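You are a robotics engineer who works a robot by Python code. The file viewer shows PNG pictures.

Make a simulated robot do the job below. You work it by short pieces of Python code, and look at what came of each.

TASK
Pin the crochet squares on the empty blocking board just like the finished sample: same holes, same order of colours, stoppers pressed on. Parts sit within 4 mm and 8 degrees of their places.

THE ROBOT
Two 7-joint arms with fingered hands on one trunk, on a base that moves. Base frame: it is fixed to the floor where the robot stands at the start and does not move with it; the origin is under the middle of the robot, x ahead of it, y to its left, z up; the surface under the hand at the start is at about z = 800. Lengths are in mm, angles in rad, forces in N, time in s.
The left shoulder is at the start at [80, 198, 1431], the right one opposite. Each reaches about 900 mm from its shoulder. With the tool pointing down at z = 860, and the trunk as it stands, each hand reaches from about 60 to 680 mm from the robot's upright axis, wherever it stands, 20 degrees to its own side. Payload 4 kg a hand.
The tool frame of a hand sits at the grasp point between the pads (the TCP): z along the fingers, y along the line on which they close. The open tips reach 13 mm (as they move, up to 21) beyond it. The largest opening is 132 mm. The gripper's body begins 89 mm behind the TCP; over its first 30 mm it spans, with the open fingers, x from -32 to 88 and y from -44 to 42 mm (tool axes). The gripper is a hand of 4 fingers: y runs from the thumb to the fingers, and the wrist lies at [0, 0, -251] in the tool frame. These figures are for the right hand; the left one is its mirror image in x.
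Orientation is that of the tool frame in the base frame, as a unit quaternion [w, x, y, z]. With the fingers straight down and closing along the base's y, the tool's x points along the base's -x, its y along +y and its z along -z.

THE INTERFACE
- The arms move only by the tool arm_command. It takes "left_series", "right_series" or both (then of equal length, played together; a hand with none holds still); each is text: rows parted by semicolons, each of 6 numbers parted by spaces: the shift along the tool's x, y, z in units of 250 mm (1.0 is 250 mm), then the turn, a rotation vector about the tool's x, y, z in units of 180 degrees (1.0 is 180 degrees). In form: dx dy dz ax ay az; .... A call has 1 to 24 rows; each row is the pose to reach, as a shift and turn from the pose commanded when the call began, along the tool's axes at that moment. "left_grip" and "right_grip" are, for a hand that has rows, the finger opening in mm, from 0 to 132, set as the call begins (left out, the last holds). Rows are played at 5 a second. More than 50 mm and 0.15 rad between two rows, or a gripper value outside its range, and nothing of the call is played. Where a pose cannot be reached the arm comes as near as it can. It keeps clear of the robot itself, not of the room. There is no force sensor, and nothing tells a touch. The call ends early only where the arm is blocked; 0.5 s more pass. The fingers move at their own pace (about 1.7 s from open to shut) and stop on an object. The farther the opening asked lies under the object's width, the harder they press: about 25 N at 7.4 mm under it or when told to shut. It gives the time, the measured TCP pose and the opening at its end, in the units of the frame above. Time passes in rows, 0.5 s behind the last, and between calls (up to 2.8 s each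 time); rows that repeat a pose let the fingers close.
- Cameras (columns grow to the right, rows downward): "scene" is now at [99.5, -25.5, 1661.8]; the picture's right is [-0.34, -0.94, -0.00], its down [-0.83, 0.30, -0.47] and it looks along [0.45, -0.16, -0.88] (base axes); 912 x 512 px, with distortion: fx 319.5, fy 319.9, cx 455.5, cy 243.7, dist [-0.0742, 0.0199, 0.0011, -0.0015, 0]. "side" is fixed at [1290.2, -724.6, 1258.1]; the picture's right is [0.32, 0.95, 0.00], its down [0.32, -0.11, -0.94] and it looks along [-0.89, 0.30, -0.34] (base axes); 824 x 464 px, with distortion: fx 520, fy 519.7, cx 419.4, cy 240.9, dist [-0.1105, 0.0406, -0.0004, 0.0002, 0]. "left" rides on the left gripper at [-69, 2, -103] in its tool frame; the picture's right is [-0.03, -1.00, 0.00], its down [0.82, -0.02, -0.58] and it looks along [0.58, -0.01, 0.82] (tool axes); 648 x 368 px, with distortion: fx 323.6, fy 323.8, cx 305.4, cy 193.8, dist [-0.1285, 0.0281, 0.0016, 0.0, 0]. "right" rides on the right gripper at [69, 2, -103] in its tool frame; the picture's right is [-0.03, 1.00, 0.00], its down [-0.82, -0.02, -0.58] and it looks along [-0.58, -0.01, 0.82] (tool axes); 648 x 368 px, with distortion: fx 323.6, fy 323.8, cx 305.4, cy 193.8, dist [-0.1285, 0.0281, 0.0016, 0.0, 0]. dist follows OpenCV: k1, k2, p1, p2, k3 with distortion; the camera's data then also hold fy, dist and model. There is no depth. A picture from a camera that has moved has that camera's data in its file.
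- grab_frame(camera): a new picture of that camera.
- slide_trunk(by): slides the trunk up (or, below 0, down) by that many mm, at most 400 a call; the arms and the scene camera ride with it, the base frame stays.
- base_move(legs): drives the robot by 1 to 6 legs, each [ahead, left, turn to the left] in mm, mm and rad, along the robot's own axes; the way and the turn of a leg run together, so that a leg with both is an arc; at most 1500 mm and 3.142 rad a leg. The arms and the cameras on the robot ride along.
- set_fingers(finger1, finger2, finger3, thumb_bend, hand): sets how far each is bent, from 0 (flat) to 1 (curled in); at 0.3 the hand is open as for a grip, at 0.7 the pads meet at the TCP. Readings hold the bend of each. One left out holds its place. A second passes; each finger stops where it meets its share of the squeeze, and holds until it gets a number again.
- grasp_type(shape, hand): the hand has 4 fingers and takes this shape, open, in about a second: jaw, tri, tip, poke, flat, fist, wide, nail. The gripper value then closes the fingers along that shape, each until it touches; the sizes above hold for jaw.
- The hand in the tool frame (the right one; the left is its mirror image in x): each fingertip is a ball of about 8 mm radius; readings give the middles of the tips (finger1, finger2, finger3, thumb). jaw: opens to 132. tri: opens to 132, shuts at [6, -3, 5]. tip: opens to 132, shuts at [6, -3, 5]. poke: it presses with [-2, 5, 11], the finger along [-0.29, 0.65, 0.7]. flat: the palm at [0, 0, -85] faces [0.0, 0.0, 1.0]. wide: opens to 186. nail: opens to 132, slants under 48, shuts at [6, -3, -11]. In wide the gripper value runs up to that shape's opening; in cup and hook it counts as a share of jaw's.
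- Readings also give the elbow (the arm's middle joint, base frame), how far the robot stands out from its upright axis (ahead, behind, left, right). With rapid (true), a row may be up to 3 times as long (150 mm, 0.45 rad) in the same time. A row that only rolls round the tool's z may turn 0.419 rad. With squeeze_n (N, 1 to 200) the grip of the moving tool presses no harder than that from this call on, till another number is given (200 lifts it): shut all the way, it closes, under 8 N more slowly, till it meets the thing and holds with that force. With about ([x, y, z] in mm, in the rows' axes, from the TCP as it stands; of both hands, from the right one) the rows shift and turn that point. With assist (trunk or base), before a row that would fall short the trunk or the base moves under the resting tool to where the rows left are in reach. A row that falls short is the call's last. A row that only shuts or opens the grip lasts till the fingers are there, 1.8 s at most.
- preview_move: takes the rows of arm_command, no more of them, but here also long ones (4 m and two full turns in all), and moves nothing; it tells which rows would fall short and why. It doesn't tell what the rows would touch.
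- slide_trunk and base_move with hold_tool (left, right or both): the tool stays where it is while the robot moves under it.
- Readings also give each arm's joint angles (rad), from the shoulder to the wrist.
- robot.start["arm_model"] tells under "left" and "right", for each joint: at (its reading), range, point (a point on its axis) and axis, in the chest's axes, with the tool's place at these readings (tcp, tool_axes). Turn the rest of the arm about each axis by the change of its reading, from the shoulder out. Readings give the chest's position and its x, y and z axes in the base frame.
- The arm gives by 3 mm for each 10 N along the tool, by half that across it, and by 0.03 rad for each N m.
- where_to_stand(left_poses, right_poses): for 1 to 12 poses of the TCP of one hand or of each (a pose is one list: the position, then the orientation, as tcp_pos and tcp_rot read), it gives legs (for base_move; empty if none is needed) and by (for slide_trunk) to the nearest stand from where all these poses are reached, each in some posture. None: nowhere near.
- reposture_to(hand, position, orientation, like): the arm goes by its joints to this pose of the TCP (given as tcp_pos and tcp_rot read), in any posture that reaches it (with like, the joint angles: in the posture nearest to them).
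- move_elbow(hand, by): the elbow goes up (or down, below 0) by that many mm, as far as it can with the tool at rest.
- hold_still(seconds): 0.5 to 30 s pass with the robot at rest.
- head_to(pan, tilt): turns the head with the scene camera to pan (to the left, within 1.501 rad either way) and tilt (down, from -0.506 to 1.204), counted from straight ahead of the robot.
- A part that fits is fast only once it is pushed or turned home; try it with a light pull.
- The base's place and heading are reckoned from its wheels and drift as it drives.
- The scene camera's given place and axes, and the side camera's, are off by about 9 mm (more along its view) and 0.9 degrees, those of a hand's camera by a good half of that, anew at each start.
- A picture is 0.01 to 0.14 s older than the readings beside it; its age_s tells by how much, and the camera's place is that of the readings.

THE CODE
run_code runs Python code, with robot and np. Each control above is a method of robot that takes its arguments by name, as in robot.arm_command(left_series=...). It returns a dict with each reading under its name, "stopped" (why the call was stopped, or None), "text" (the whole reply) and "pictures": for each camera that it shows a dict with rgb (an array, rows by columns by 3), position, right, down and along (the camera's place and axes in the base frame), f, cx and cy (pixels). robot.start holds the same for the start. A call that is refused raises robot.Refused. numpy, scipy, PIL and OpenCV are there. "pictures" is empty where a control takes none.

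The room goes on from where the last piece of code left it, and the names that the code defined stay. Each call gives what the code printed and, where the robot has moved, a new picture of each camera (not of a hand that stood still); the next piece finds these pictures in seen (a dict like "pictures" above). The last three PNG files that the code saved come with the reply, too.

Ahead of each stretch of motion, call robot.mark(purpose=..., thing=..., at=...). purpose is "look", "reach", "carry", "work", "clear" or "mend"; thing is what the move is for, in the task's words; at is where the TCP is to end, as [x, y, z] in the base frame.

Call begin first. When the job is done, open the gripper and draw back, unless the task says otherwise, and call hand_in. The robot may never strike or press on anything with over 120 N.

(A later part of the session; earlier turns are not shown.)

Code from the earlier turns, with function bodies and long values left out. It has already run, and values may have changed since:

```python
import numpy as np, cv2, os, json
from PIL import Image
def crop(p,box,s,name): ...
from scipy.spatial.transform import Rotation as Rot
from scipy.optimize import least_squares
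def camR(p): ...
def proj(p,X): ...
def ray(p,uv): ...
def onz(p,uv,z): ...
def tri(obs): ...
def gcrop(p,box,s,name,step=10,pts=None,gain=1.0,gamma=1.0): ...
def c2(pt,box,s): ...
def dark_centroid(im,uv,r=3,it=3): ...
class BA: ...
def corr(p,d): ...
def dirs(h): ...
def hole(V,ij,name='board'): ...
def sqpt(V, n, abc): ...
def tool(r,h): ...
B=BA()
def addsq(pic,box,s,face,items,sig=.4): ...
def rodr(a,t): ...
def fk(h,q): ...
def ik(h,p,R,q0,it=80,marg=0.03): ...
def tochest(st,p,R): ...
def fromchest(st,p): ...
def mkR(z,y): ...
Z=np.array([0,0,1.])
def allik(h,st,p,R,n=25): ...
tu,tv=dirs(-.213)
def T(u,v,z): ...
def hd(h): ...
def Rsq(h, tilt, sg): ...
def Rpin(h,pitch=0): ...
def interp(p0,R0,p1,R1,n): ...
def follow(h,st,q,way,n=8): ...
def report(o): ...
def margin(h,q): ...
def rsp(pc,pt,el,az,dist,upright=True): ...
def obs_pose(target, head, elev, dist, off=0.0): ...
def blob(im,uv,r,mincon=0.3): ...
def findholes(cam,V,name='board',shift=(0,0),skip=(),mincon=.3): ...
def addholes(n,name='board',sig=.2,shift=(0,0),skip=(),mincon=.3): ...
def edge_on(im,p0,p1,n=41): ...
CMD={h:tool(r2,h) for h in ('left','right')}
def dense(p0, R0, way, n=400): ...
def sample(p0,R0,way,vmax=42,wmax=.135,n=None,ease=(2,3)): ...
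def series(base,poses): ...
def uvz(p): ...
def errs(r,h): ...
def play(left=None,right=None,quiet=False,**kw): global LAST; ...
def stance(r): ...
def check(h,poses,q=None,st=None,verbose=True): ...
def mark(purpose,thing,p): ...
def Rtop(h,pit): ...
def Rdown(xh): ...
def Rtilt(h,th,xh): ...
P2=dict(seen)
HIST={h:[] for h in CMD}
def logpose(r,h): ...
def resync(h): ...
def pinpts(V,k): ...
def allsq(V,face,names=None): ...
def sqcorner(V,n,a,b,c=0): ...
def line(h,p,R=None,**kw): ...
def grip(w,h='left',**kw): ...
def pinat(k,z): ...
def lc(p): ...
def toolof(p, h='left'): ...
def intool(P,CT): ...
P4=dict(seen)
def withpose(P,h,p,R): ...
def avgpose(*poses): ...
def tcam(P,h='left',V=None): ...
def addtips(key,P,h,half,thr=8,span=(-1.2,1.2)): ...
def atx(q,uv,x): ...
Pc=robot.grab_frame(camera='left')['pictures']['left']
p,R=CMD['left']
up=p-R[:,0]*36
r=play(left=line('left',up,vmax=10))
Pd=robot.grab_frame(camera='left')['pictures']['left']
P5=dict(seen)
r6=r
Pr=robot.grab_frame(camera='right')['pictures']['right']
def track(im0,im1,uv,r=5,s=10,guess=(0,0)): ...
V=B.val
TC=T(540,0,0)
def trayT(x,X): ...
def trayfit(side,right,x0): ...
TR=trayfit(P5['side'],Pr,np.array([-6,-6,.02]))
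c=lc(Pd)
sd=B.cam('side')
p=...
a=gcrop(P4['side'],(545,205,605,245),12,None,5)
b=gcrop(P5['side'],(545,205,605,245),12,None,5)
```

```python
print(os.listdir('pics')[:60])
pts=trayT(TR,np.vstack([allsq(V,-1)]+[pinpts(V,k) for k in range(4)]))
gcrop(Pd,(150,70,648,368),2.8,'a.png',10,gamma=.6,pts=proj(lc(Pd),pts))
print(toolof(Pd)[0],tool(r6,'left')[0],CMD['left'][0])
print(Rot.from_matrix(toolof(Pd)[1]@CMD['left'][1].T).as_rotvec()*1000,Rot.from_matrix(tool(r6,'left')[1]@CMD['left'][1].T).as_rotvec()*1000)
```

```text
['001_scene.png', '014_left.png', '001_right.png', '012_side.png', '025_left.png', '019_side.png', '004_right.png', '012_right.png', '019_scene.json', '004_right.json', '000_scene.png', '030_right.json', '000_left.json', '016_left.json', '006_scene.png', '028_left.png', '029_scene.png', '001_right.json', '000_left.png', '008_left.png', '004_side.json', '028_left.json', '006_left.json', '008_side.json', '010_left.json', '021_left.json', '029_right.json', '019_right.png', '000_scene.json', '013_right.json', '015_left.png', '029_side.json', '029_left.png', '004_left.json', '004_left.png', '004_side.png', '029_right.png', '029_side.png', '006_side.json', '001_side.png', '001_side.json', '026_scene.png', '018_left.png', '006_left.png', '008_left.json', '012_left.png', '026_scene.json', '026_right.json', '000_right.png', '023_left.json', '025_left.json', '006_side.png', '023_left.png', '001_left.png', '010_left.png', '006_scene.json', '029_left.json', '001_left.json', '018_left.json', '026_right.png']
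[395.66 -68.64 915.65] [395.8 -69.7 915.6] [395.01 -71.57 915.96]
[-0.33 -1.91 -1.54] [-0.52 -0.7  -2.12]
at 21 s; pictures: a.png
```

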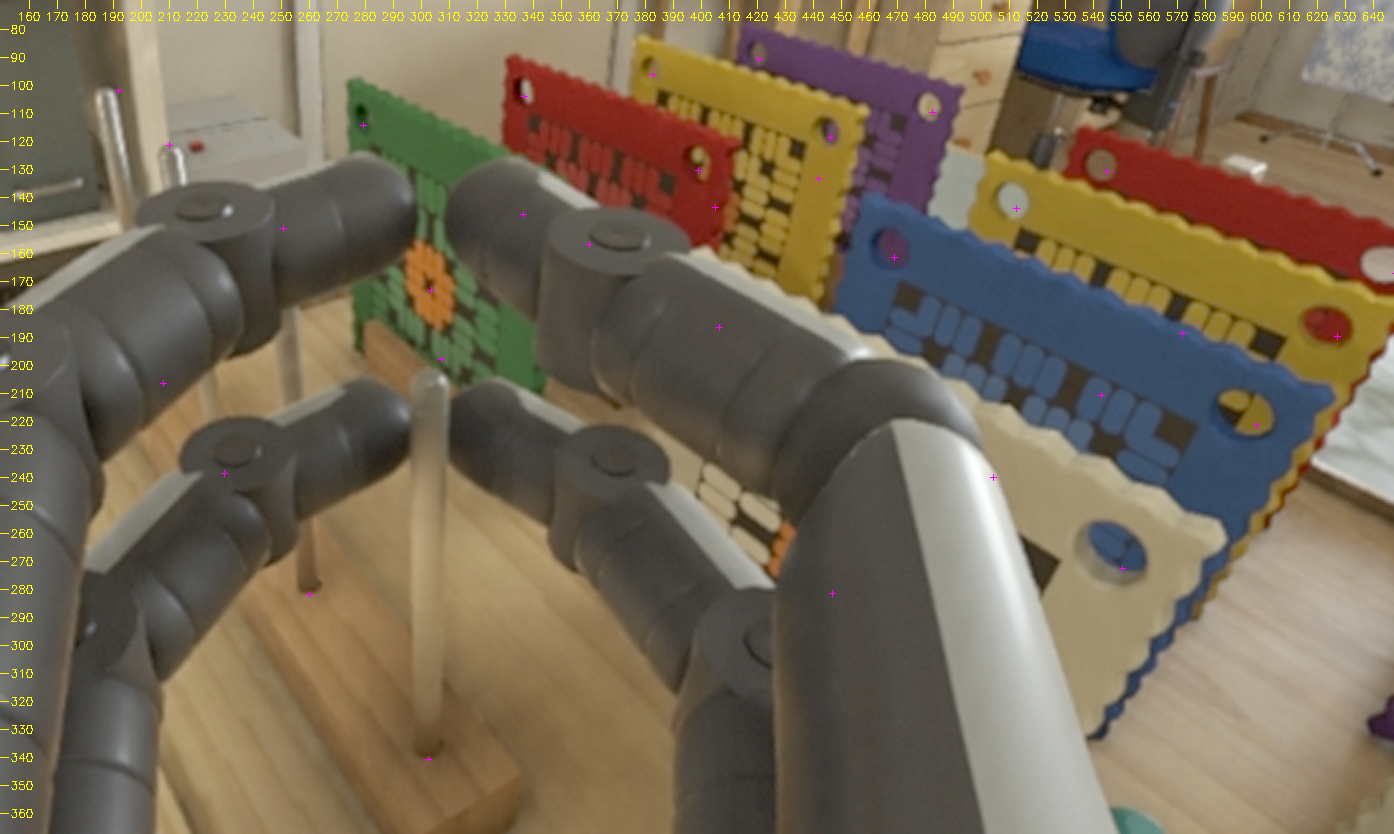

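```python
RD=Rsq(-.213,0,-1); print(RD[:,0]@tv,RD[:,1]@tu)
p,R=CMD['left']; hov=T(398.5,10.5,940)-RD@np.array([-18,0,5.])
def slerp(R0,R1,s): return Rot.from_rotvec(Rot.from_matrix(R1@R0.T).as_rotvec()*s).as_matrix()@R0
way=[(p+Z*45,R),(p+Z*48+(hov-p)*[.5,.5,0],slerp(R,RD,.4)),(hov+Z*8,slerp(R,RD,.85)),(hov,RD)]
pl=sample(p,R,way); _=check('left',pl)
def lowest(poses,w=16):
    return [round(min((p+R@np.array([sx*18,sy*(8+w/2),5]))[2] for sx in(1,-1) for sy in (1,-1))-8) for p,R in poses]
print(lowest(pl))
print(robot.preview_move(left_series=series(CMD['left'],pl))['text'])
```

```text
-1.0 -1.0
[401.  13. 936.] e 0.0 dq0.09 [-0.38 -0.56 -0.11  2.05  1.    1.66 -0.29] el [  -6.  -92. 1022.] wr [ 267. -199.  929.]
[401.  11. 957.] e 0.0 dq0.17 [-0.4  -0.6  -0.05  2.19  1.13  1.72 -0.47] el [  -7.  -88. 1025.] wr [ 274. -204.  979.]
[401.   9. 962.] e 0.0 dq0.13 [-0.38 -0.61 -0.    2.28  1.24  1.77 -0.6 ] el [  -3.  -92. 1023.] wr [ 282. -206. 1014.]
[400.   7. 963.] e 0.0 dq0.12 [-0.35 -0.61  0.04  2.34  1.35  1.83 -0.72] el [   3. -100. 1019.] wr [ 291. -204. 1045.]
[400.   5. 963.] e 0.0 dq0.13 [-0.29 -0.59  0.09  2.38  1.44  1.9  -0.85] el [  12. -112. 1014.] wr [ 301. -198. 1073.]
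[400.   3. 962.] e 0.0 dq0.14 [-0.22 -0.57  0.14  2.42  1.52  1.99 -0.98] el [  25. -126. 1009.] wr [ 312. -188. 1100.]
[400.   1. 961.] e 0.1 dq0.15 [-0.13 -0.54  0.2   2.43  1.59  2.11 -1.13] el [  43. -139. 1003.] wr [ 323. -175. 1124.]
[399.  -0. 960.] e 0.1 dq0.16 [-0.03 -0.5   0.27  2.42  1.62  2.26 -1.3 ] el [  64. -150.  999.] wr [ 334. -158. 1145.]
[399.  -2. 959.] e 0.1 dq0.18 [ 0.07 -0.48  0.35  2.38  1.62  2.43 -1.48] el [  87. -157.  998.] wr [ 346. -139. 1163.]
[399.  -4. 957.] e 0.0 dq0.20 [ 0.17 -0.47  0.48  2.3   1.57  2.64 -1.67] el [ 110. -160. 1001.] wr [ 357. -116. 1177.]
[399.  -5. 954.] e 0.0 dq0.20 [ 0.27 -0.53  0.68  2.15  1.53  2.83 -1.84] el [ 126. -159. 1012.] wr [ 368.  -92. 1188.]
[399.  -6. 952.] e 0.0 dq0.32 [ 0.36 -0.68  1.    1.9   1.65  2.83 -1.82] el [ 132. -159. 1039.] wr [ 379.  -65. 1195.]
[399.  -7. 949.] e 0.0 dq0.25 [ 0.44 -0.78  1.24  1.67  1.78  2.83 -1.8 ] el [ 140. -157. 1064.] wr [ 389.  -37. 1198.]
[399.  -7. 946.] e 0.0 dq0.15 [ 0.5  -0.81  1.37  1.52  1.84  2.83 -1.8 ] el [ 147. -154. 1079.] wr [ 395.  -17. 1197.]
[398.  -8. 945.] e 0.0 dq0.08 [ 0.52 -0.83  1.43  1.45  1.87  2.83 -1.8 ] el [ 150. -152. 1087.] wr [ 398.   -7. 1196.]
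[910, 930, 934, 935, 935, 935, 935, 935, 934, 934, 934, 934, 933, 932, 932]
left hand would fall short: row 14, 15 (row 14: the arm would meet the robot's body; short by 3.0 mm and 0.105 rad; the last pose is in reach with the trunk moved by 50.0 mm; with assist the robot looks for a place from which the rows are in reach)
left fingertips at the last pose, as now bent (base frame): [[383.0, -70.0, 940.0], [376.0, -105.0, 940.0], [394.0, -109.0, 940.0], [402.0, -74.0, 940.0]]
at 21 s; pictures: scene, side
```

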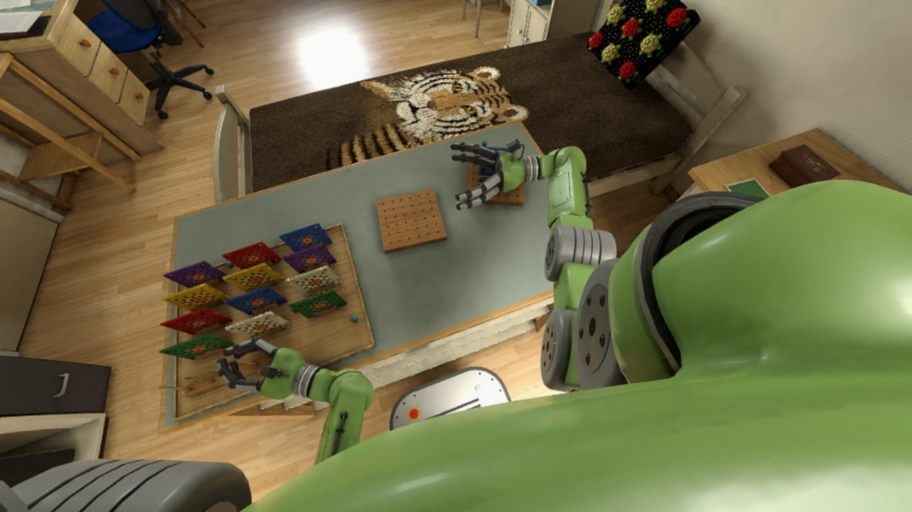

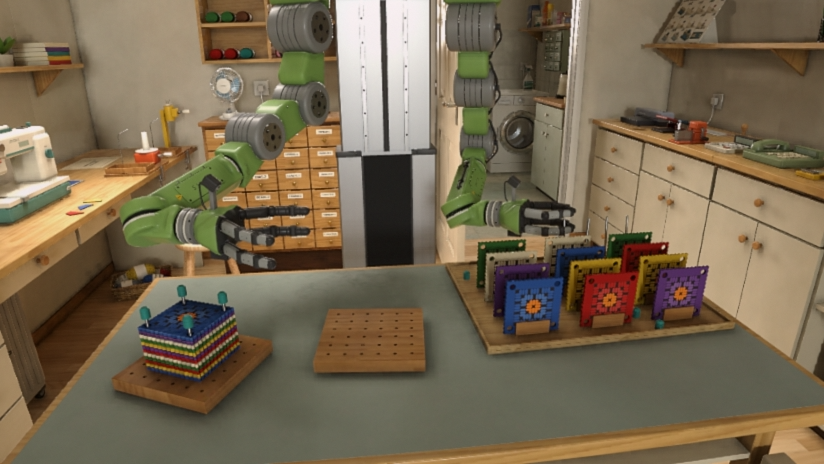

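```python
mark('mend','first pin',hov)
r=robot.slide_trunk(by=50,hold_tool='right'); LAST=r; print(r['stopped'],r['chest position'],uvz(tool(r,'left')[0]),uvz(tool(r,'right')[0]))
CMD['left']=(CMD['left'][0]+Z*50,CMD['left'][1]); print(errs(r,'left'),errs(r,'right'))
HIST['left']=[]; logpose(r,'left')
p,R=CMD['left']
way=[(p+(hov-p)*[.5,.5,0],slerp(R,RD,.5)),(hov+Z*8,slerp(R,RD,.85)),(hov,RD)]
pl=sample(p,R,way); print(lowest(pl))
t=robot.preview_move(left_series=series(CMD['left'],pl))['text']; print(t)
if t.startswith('every row'):
    r=play(left=pl,left_grip=16); logpose(r,'left')
```

```text
None [-3.9, -358.9, 1369.6] [400.52  13.88 966.1 ] [ 620.99 -551.39  985.7 ]
(array([-0.61,  0.47,  0.14]), array([-0., -0., -0.])) (array([-0.59,  0.33, -0.78]), array([ 0., -0.,  0.]))
[940, 939, 938, 937, 937, 937, 937, 937, 937, 936, 935, 934, 933, 932, 932]
every row is in reach
left fingertips at the last pose, as now bent (base frame): [[383.0, -71.0, 940.0], [375.0, -106.0, 940.0], [394.0, -110.0, 940.0], [401.0, -75.0, 940.0]]
t=26.1 left uvz [398.4  -5.3 945.9] err [-0.1  2.2  0.9] [ 2. -1. -2.] w 16.9 q [0.534, -0.513, 0.817, 1.763, 1.827, 2.882, -1.854] chest 1378.8
at 26 s; pictures: scene, left, side
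```

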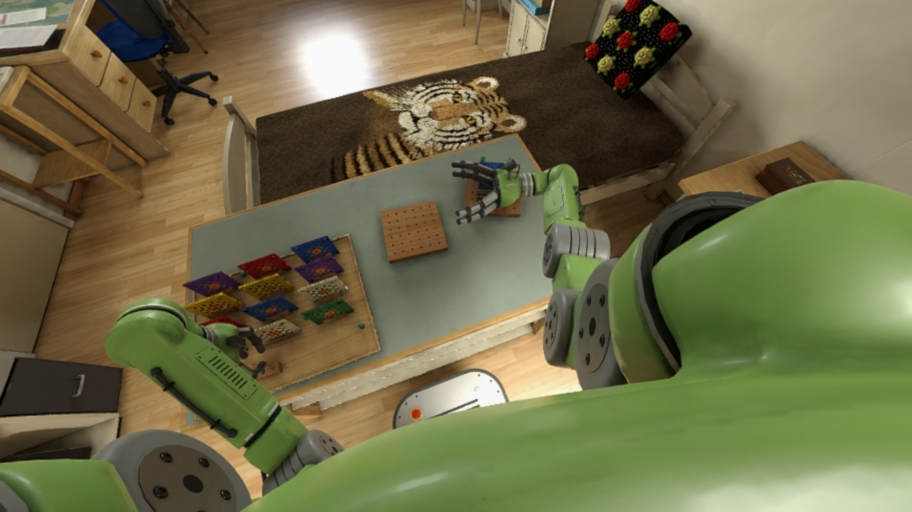

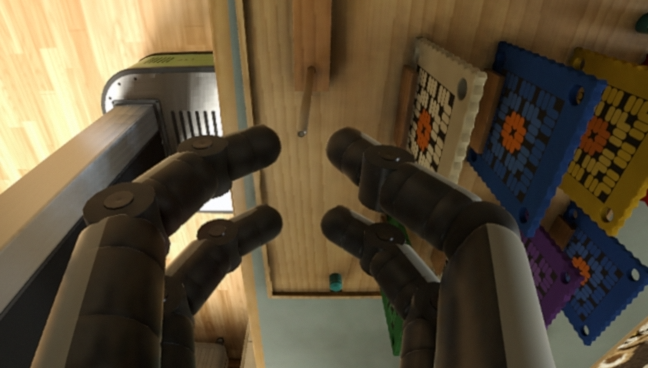

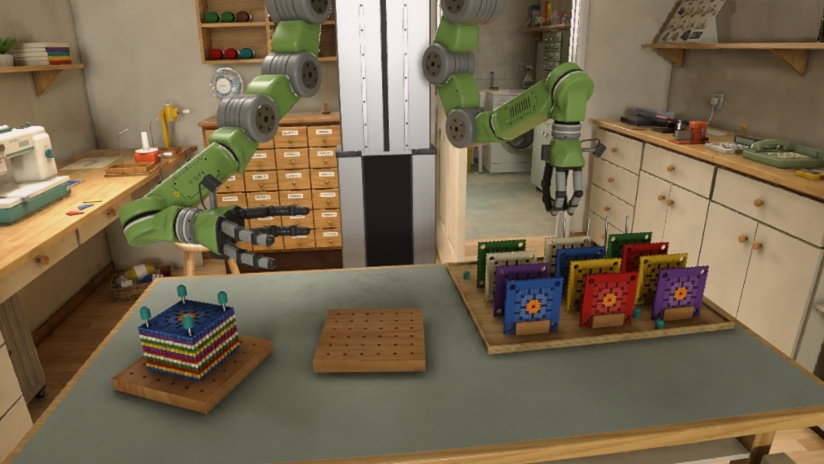

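```python
P6=dict(seen); r7=r
def atz(q,uv,z):
    v=ray(q,uv)[0]; return q['position']+v*(z-q['position'][2])/v[2]
gcrop(P6['left'],(260,40,360,180),9,'a.png',5,gamma=.6)
pts=trayT(TR,np.vstack([allsq(V,-1)]+[pinpts(V,k) for k in range(4)]))
gcrop(P6['left'],(270,0,648,368),3.2,'b.png',10,gamma=.6,pts=proj(lc(P6['left']),pts))
gcrop(P6['side'],(535,180,645,250),10,'c.png',5)
print(toolof(P6['left'])[0],tool(r7,'left')[0],CMD['left'][0])
```

```text
[388.03 -88.85 945.95] [388.3 -89.4 945.9] [387.91 -91.57 945.  ]
at 26 s; pictures: a.png, b.png, c.png
```

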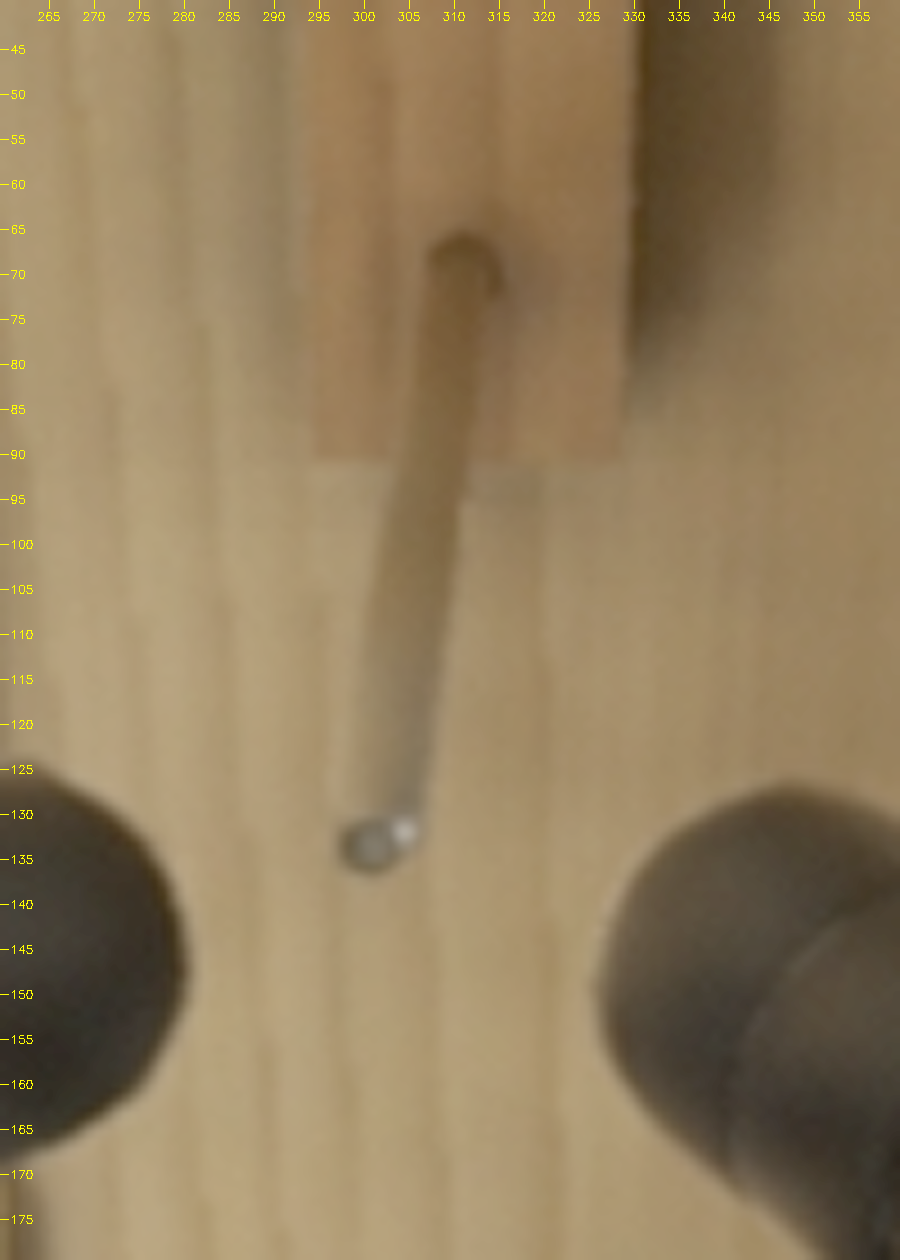

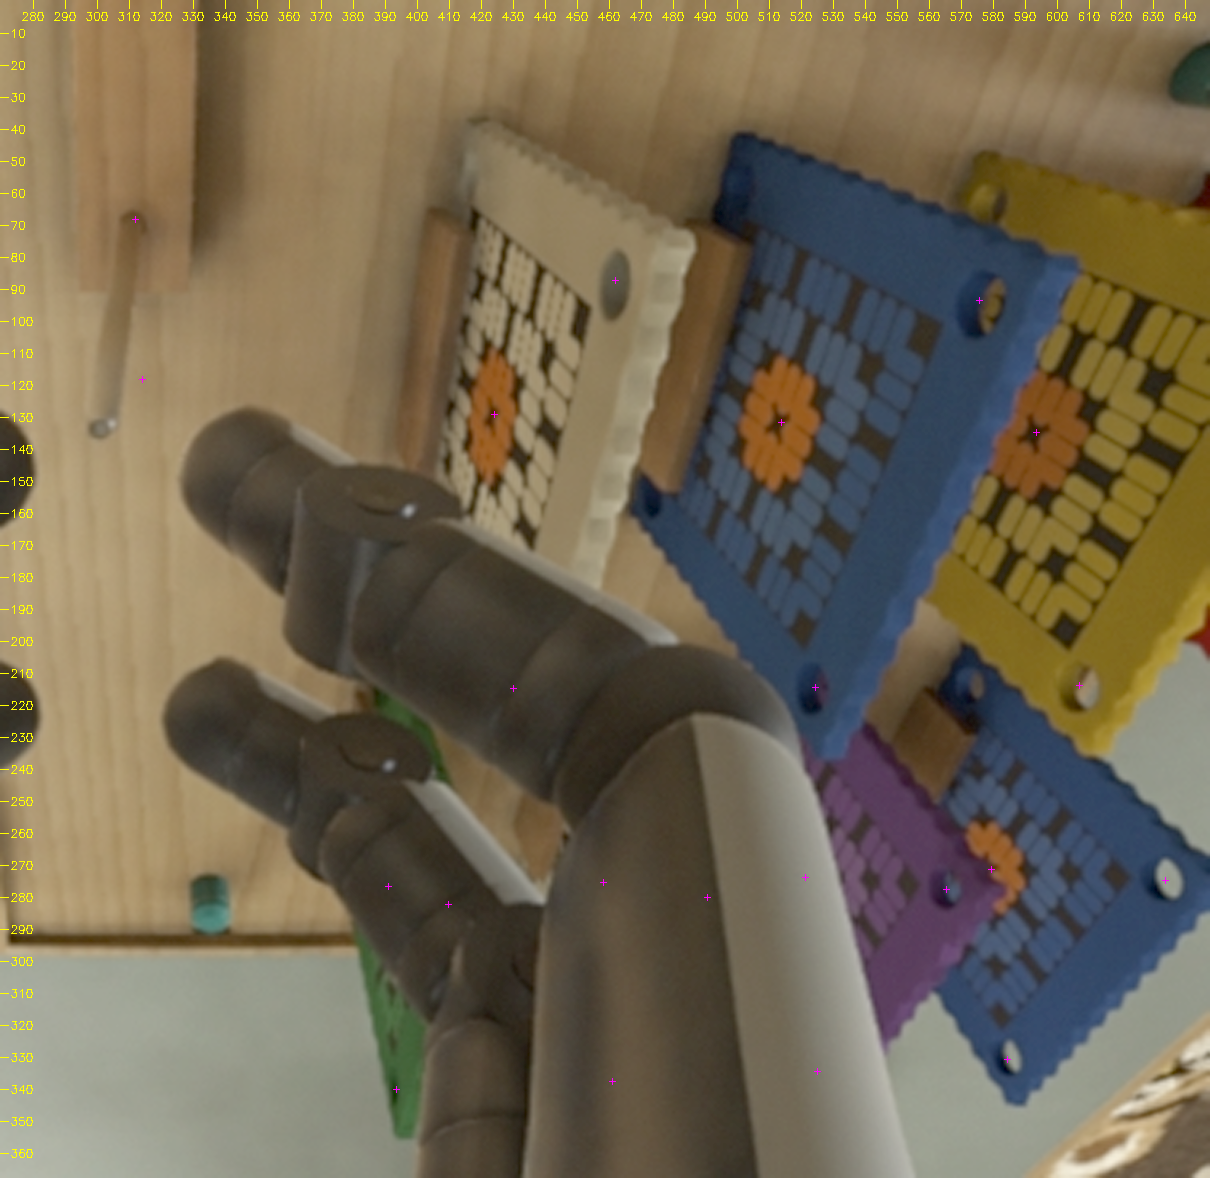

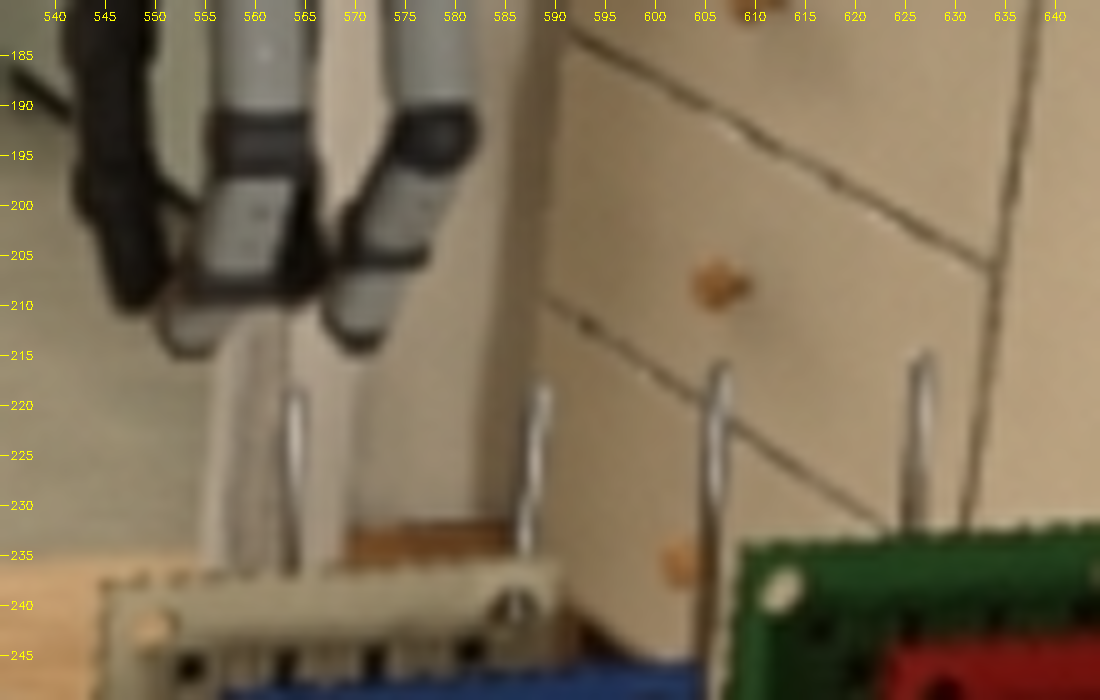

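```python
def handcam(P,rd=None,h='left'):
    poses=[toolof(P,h)]+([tool(rd,h)] if rd is not None else [])
    p,R=avgpose(*poses); return corr(withpose(P,h,p,R),B.val['m_'+h]),p,R
c,p,R=handcam(P6['left'],r7)
for uv,z in (((301.9,131.8),914.0),((311.0,69.8),824.5)):
    X=onz(c,uv,z)[0]; print(uvz(X),R.T@(X-p))
v=ray(c,[(297.3,128),(306.6,128),(306.8,74),(313.2,74)]); print(np.linalg.norm(v[0]-v[1])*np.linalg.norm(onz(c,(302,128),910)[0]-c['position']),np.linalg.norm(v[2]-v[3])*np.linalg.norm(onz(c,(310,74),830)[0]-c['position']))
X,e=tri([(c,(301.9,131.8)),(B.cam('side'),(563.8,219.4))]); print(uvz(X),e)
```

```text
[397.36   7.18 914.  ] [-12.17   0.93  31.95]
[401.54  12.75 824.5 ] [-17.59  -3.17 121.46]
4.207144260386287 4.209135298323745
[397.63   7.67 913.85] [array([ 0.6, -1.1]), array([-0.2, -0.1])]
at 26 s; pictures: none, as the robot has not moved
```

```python
def align(R,zdir):
    zdir=zdir/np.linalg.norm(zdir); a=np.cross(R[:,2],zdir); s=np.linalg.norm(a)
    return Rot.from_rotvec(a/max(s,1e-9)*np.arcsin(s)).as_matrix()@R
PAIR=np.array([-18,0,5.])
def bias(p,R): return p-CMD['left'][0]
top=T(397.45,7.35,914); base=T(401.55,12.75,824.5); ax=(base-top)/np.linalg.norm(base-top)
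Rg=align(RD,ax); pg=top+ax*9-Rg@PAIR
b=bias(p,R); print(uvz(b))
mark('reach','first pin',pg)
r=play(left=line('left',pg-b,Rg,vmax=16))
Pa=robot.grab_frame(camera='left')['pictures']['left']
q=tcam(Pa); c,p,R=handcam(Pa,r)
gcrop(Pa,(260,55,350,195),9,'a.png',5,gamma=.6,pts=proj(q,[[-18,0,-4],[-18,0,86]]))
print(R.T@(top-p),R.T@(base-p))
```

```text
[-0.27  2.45  0.93]
t=27.2 left uvz [397.2 -11.9 907.3] err [-0.7  0.9 -0.7] [-1. -5. -1.] w 16.9 q [0.492, -0.436, 0.485, 1.962, 2.115, 2.513, -1.504] chest 1379.0
[-18.75  -1.28  -5.52] [-18.77  -0.86  84.24]
at 27 s; pictures: scene, left, side, a.png
```

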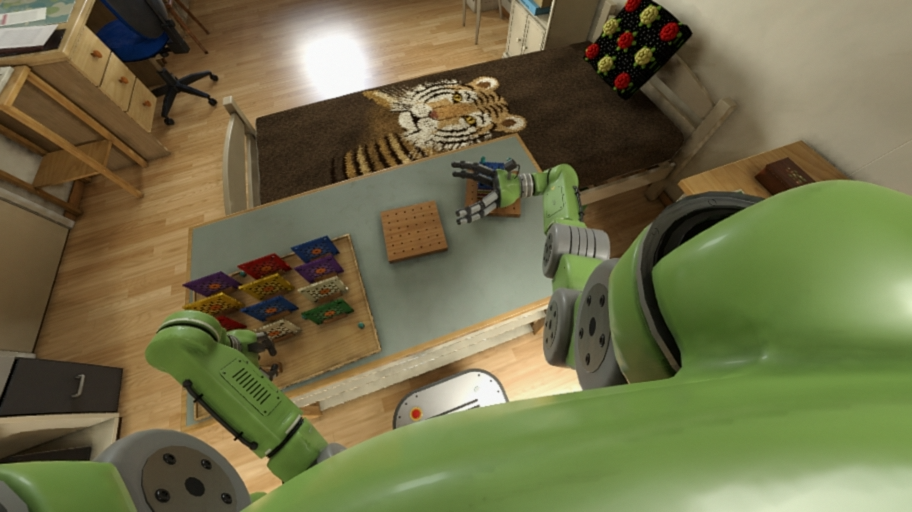

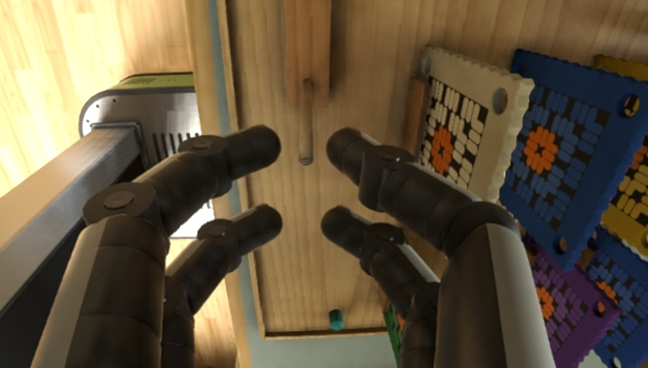

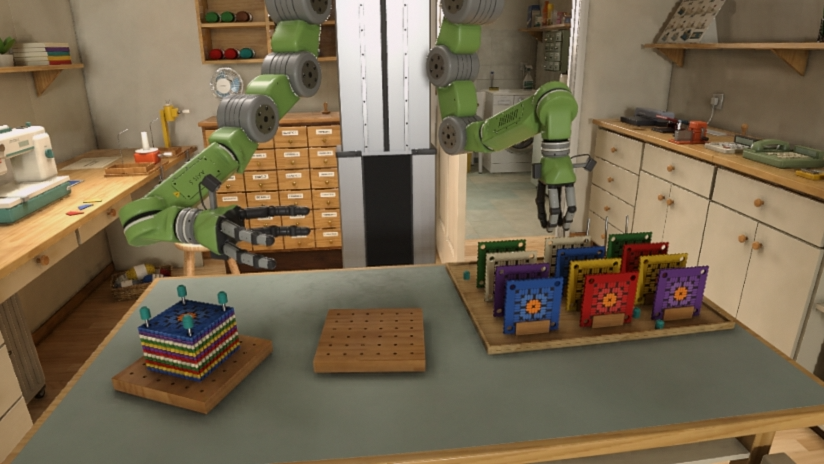

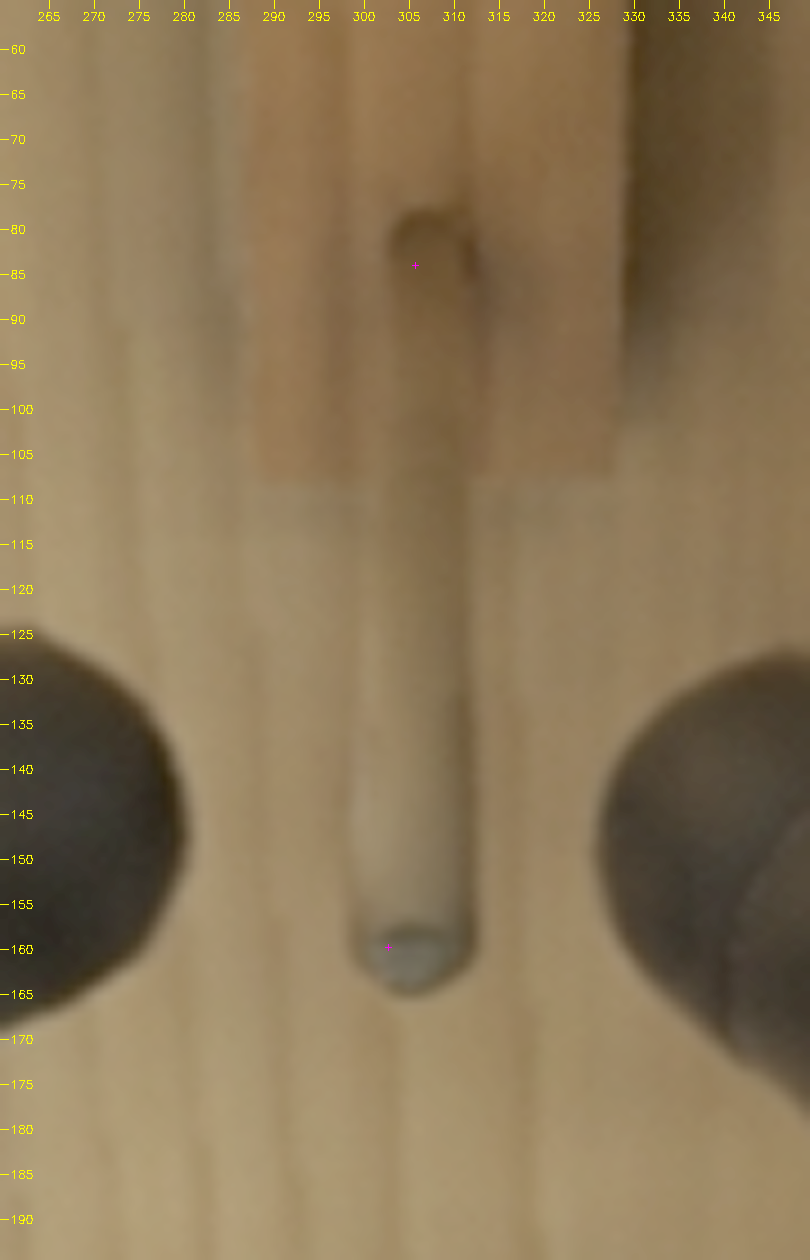

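```python
Xt=atz(q,(305.0,161.3),-7.0); print(Xt)
d=np.array([Xt[0]+18,Xt[1],0]); d[:2]=np.clip(d[:2],-1.5,1.5); print(d)
p,R=CMD['left']
r=play(left=[(p+R@d,R)]*2)
Pa=robot.grab_frame(camera='left')['pictures']['left']
r=grip(2.5,squeeze_n=5); print(r['left_fingertips'],r['left_bend'])
Pb=robot.grab_frame(camera='left')['pictures']['left']
# stand the pin upright over its hole
def about(pose,pt,Rn): 
    p,R=pose; G=Rn@R.T; return (G@(p-pt)+pt,Rn)
piv=CMD['left'][0]+CMD['left'][1]@np.array([-18,0,92.])
pu=about(CMD['left'],piv,RD)
mark('carry','first pin',hole(B.val,(1,4))[0]+Z*90)
r=play(left=line('left',pu[0]+Z*3,RD,vmax=3,wmax=.03)); print(r['left_fingertips'],r['left_bend'])
Pc=robot.grab_frame(camera='left')['pictures']['left']
Image.fromarray(np.hstack([gcrop(P,(270,55,340,195),7,None,5,gamma=.6) for P in (Pa,Pb,Pc)])).save('a.png')
```

```text
[-19.13  -0.82  -7.  ]
[-1.13 -0.82  0.  ]
t=27.6 left uvz [396.5 -11.6 906.6] err [-2.2  0.1 -1.5] [-1. -5. -1.] w 16.9 q [0.497, -0.431, 0.485, 1.955, 2.119, 2.512, -1.508] chest 1379.0
t=28.9 left uvz [396.5 -11.5 906.7] err [-2.2  0.2 -1.4] [-1. -5. -1.] w 1.1 q [0.497, -0.431, 0.485, 1.957, 2.117, 2.512, -1.508] chest 1379.0
[[-17.9, 8.4, 5.7], [17.6, 6.3, 3.8], [18.5, -5.4, 4.8], [-18.2, -9.0, 4.2]] [0.7, 0.71, 0.71, 0.69]
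t=30.2 left uvz [403.3  -5.1 913.1] err [0.4 1.1 0.6] [ 2. -4. -2.] w 1.1 q [0.531, -0.408, 0.597, 1.82, 2.021, 2.672, -1.66] chest 1379.0
[[-17.9, 8.4, 5.7], [17.6, 6.3, 3.8], [18.5, -5.4, 4.8], [-18.2, -9.0, 4.2]] [0.7, 0.71, 0.71, 0.69]
at 30 s; pictures: scene, left, side, a.png
```

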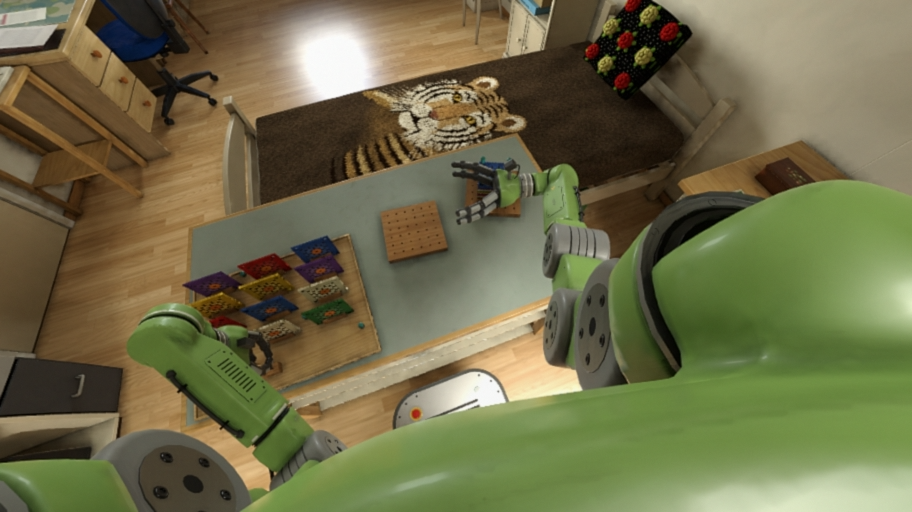

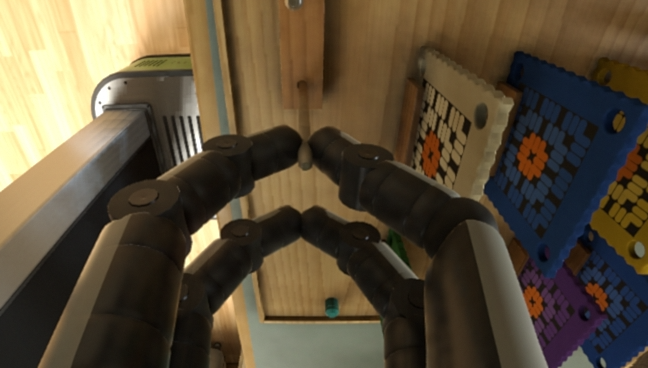

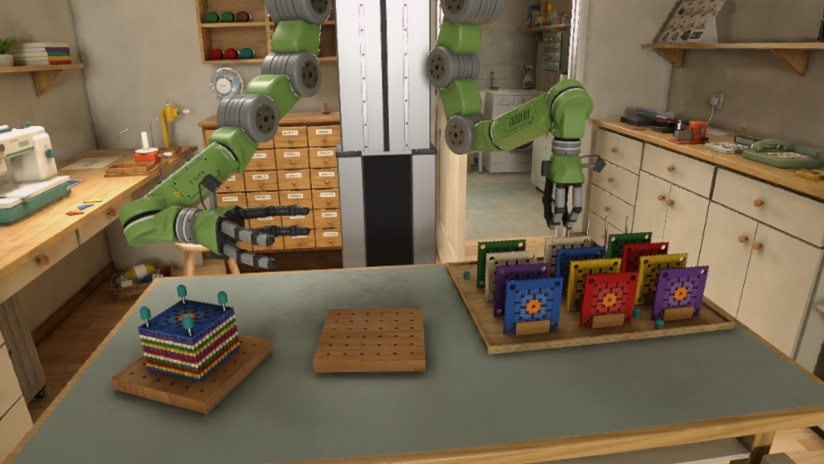

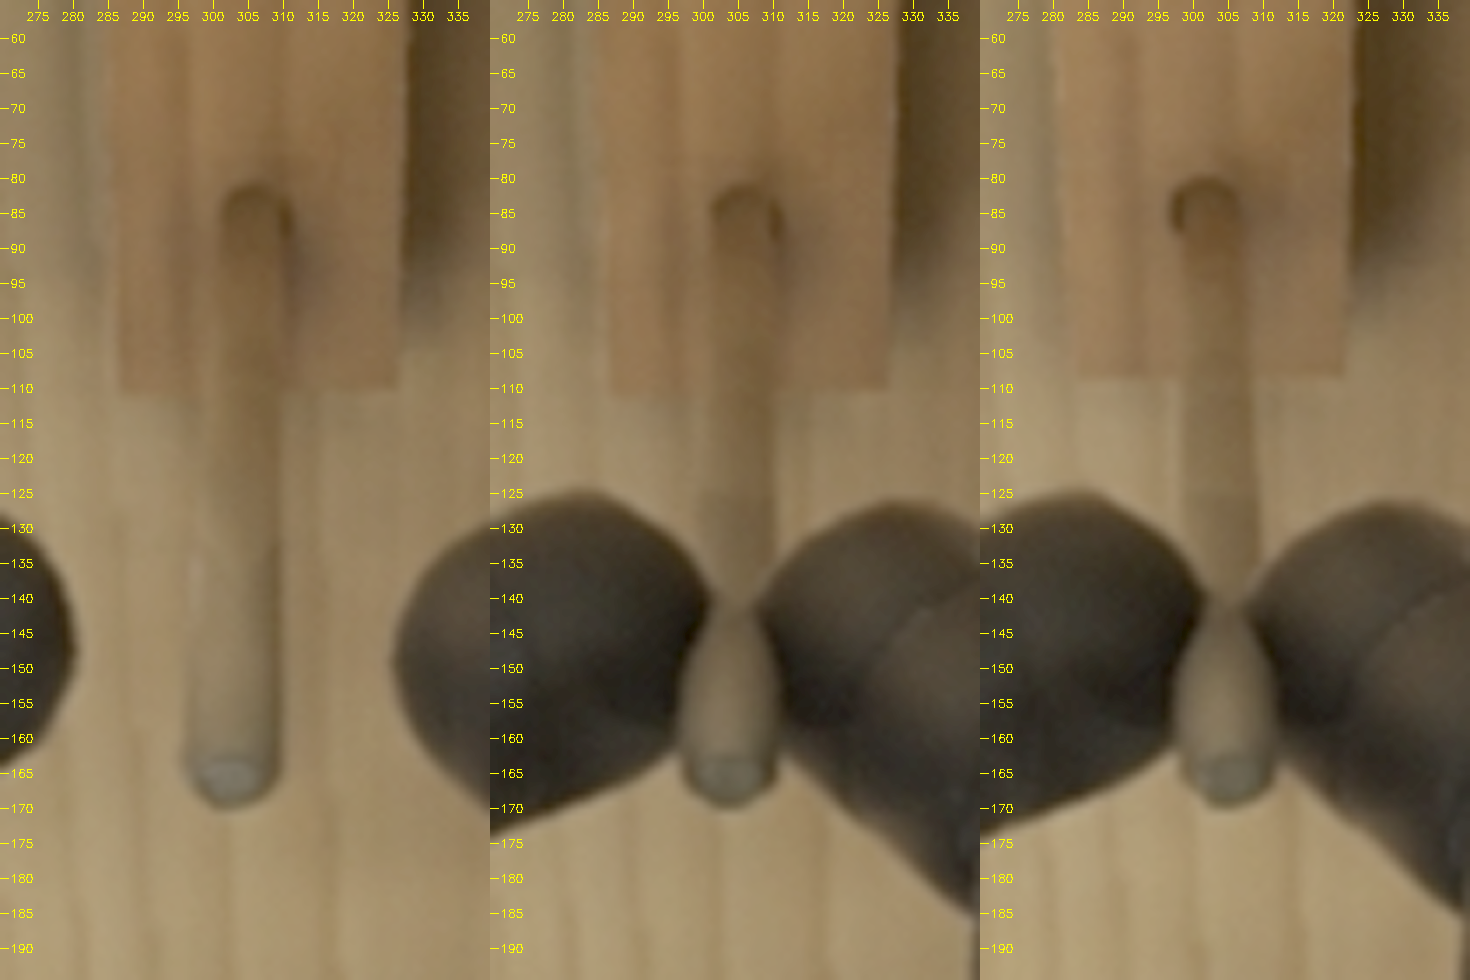

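```python
p,R=CMD['left']; p=p+R[:,1]*.9
r=play(left=[(p+Z*dz,R) for dz in (2,8,15,23,29,32)]); print(r['left_fingertips'])
Pd=robot.grab_frame(camera='left')['pictures']['left']
Image.fromarray(np.hstack([gcrop(P,(270,45,340,185),7,None,5,gamma=.6) for P in (Pc,Pd)])).save('a.png')
```

```text
t=31.8 left uvz [401.2  -6.  944.3] err [-0.8  0.2 -0.2] [ 2. -4. -2.] w 1.1 q [0.536, -0.518, 0.82, 1.735, 1.951, 2.752, -1.733] chest 1387.4
[[-17.9, 8.4, 5.7], [17.6, 6.3, 3.8], [18.5, -5.4, 4.8], [-18.2, -9.0, 4.2]]
at 32 s; pictures: scene, left, side, a.png
```

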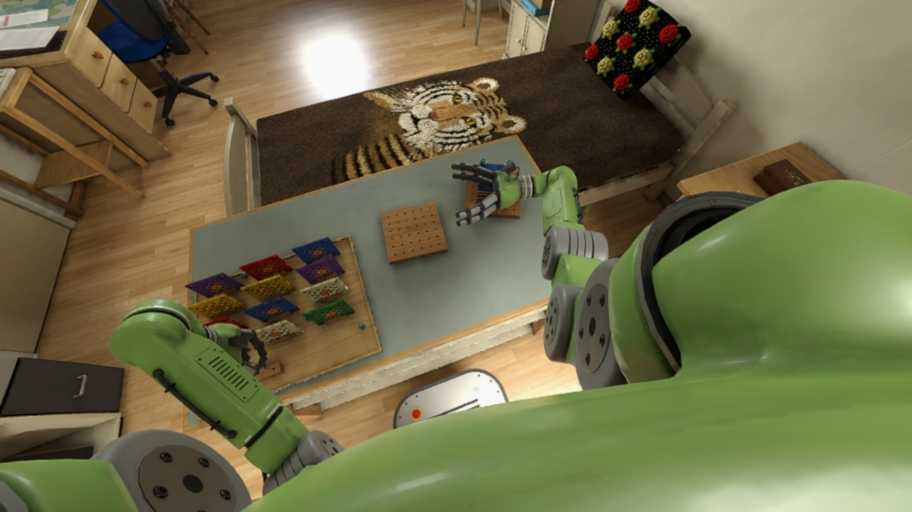

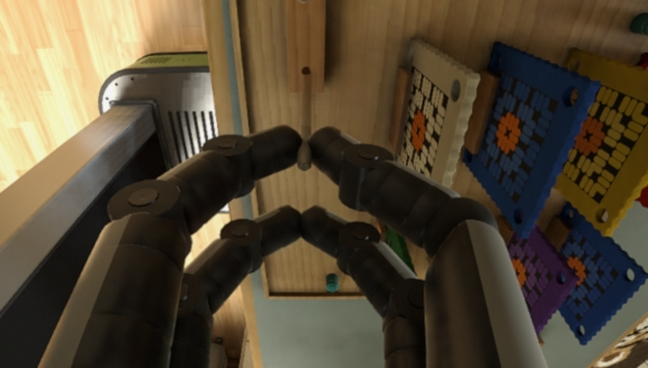

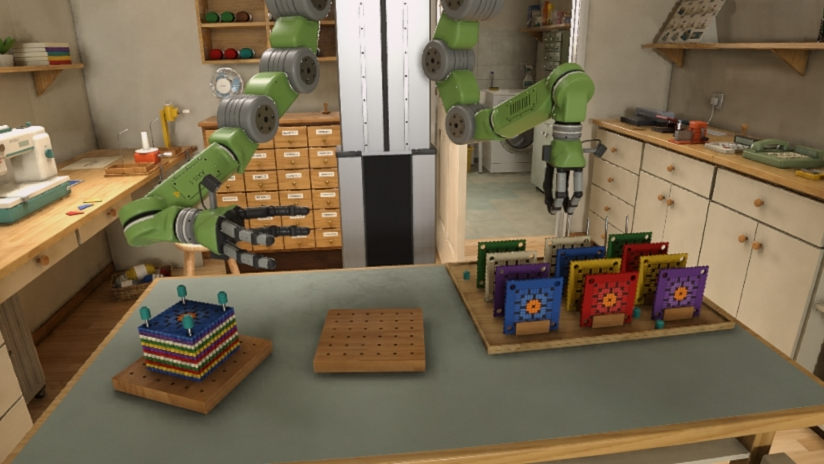

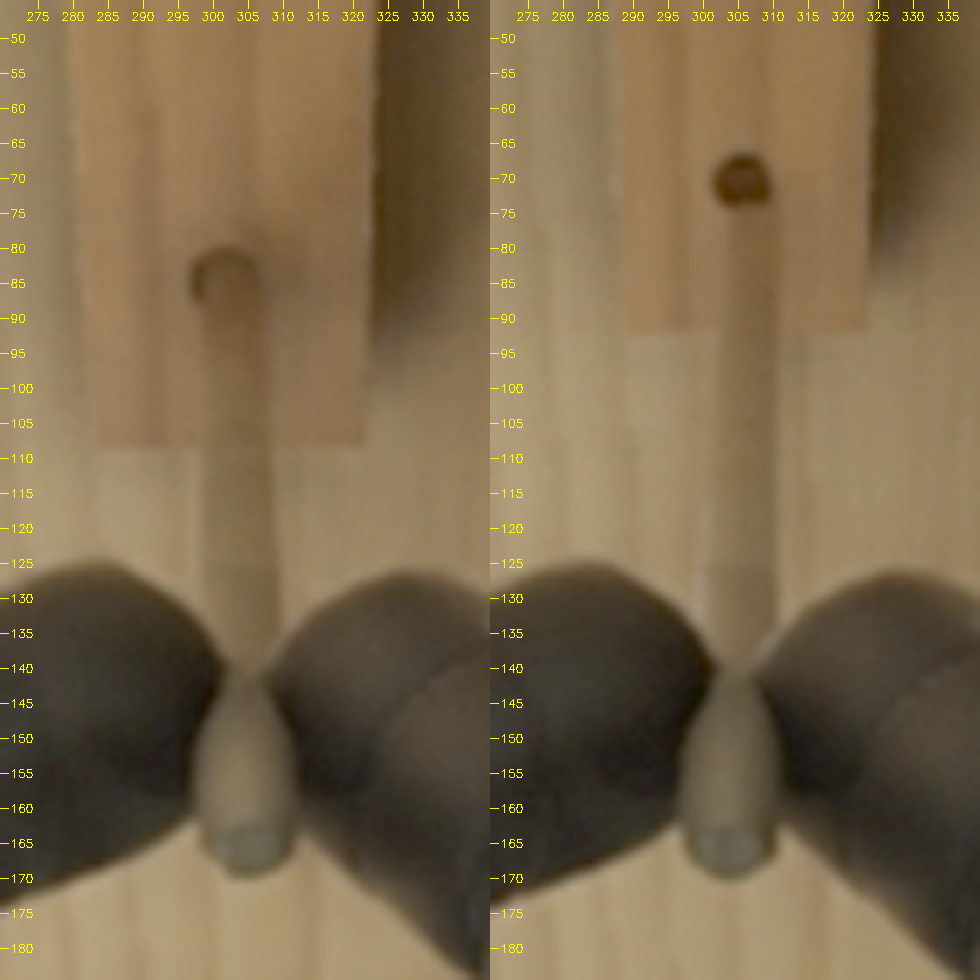

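```python
V=B.val; H11=hole(V,(1,1))[0]
p,R=CMD['left']; tgt=np.r_[H11[:2],938]-RD@np.array([-18,0,0.])
way=[(T(425,-130,945),RD),(T(440,-300,945),RD),(T(570,-440,945),RD),(tgt,RD)]
pl=sample(p,R,way,vmax=40,ease=(3,4)); _=check('left',pl)
t=robot.preview_move(left_series=series(CMD['left'],pl))['text']; print(t)
if t.startswith('every row'):
    mark('carry','first pin',tgt); r=play(left=pl); Pr=robot.grab_frame(camera='right')['pictures']['right']; Pa=robot.grab_frame(camera='left')['pictures']['left']
    gcrop(Pr,(200,80,440,345),4.5,'b.png',10,gamma=.7); gcrop(Pa,(220,0,400,185),7,'a.png',10,gamma=.6)
```

```text
[404. -19. 945.] e 0.0 dq0.06 [ 0.48 -0.52  0.81  1.74  1.93  2.77 -1.69] el [ 148. -153. 1092.] wr [ 404.  -19. 1196.]
[409. -45. 945.] e 0.0 dq0.09 [ 0.39 -0.53  0.8   1.78  1.92  2.78 -1.62] el [ 142. -156. 1090.] wr [ 409.  -45. 1196.]
[416. -85. 945.] e 0.0 dq0.14 [ 0.25 -0.54  0.77  1.82  1.89  2.81 -1.5 ] el [ 137. -156. 1088.] wr [ 416.  -85. 1196.]
[ 422. -124.  945.] e 0.0 dq0.15 [ 0.1  -0.53  0.75  1.83  1.87  2.83 -1.37] el [ 136. -154. 1087.] wr [ 422. -124. 1196.]
[ 427. -164.  945.] e 0.0 dq0.14 [-0.04 -0.52  0.75  1.82  1.87  2.83 -1.23] el [ 140. -152. 1087.] wr [ 427. -164. 1196.]
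[ 431. -203.  945.] e 0.0 dq0.14 [-0.18 -0.49  0.75  1.79  1.87  2.83 -1.09] el [ 149. -153. 1087.] wr [ 431. -203. 1196.]
[ 437. -243.  945.] e 0.1 dq0.13 [-0.31 -0.44  0.75  1.74  1.87  2.83 -0.96] el [ 163. -157. 1087.] wr [ 436. -243. 1196.]
[ 448. -281.  945.] e 0.0 dq0.11 [-0.41 -0.35  0.73  1.67  1.88  2.83 -0.86] el [ 184. -168. 1087.] wr [ 448. -281. 1196.]
[ 465. -317.  945.] e 0.0 dq0.13 [-0.48 -0.22  0.67  1.6   1.89  2.82 -0.78] el [ 210. -184. 1088.] wr [ 465. -317. 1196.]
[ 488. -350.  945.] e 0.0 dq0.16 [-0.53 -0.06  0.57  1.53  1.92  2.78 -0.69] el [ 238. -205. 1091.] wr [ 488. -350. 1196.]
[ 514. -380.  945.] e 0.0 dq0.17 [-0.56  0.11  0.45  1.45  1.99  2.7  -0.6 ] el [ 267. -226. 1098.] wr [ 514. -380. 1196.]
[ 542. -408.  944.] e 0.0 dq0.18 [-0.58  0.29  0.33  1.36  2.08  2.59 -0.48] el [ 295. -247. 1110.] wr [ 542. -408. 1196.]
[ 571. -436.  943.] e 0.0 dq0.18 [-0.59  0.46  0.21  1.23  2.2   2.45 -0.36] el [ 322. -268. 1128.] wr [ 571. -436. 1194.]
[ 593. -455.  941.] e 0.0 dq0.14 [-0.6   0.6   0.12  1.11  2.29  2.32 -0.26] el [ 342. -284. 1148.] wr [ 593. -455. 1192.]
[ 609. -468.  939.] e 0.0 dq0.10 [-0.6   0.71  0.06  1.01  2.35  2.22 -0.19] el [ 356. -295. 1164.] wr [ 609. -467. 1190.]
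[ 617. -473.  938.] e 0.0 dq0.06 [-0.6   0.76  0.03  0.95  2.39  2.16 -0.15] el [ 364. -300. 1174.] wr [ 617. -473. 1189.]
every row is in reach
left fingertips at the last pose, as now bent (base frame): [[499.0, -572.0, 933.0], [493.0, -608.0, 934.0], [505.0, -611.0, 933.0], [515.0, -576.0, 933.0]]
t=36.0 left uvz [ 617.9 -471.9  938.1] err [0.9 1.5 0.1] [ 0. -3. -2.] w 0.8 q [-0.602, 0.747, 0.016, 0.993, 2.374, 2.18, -0.168] chest 1389.6
at 36 s; pictures: scene, left, side, b.png, a.png
```

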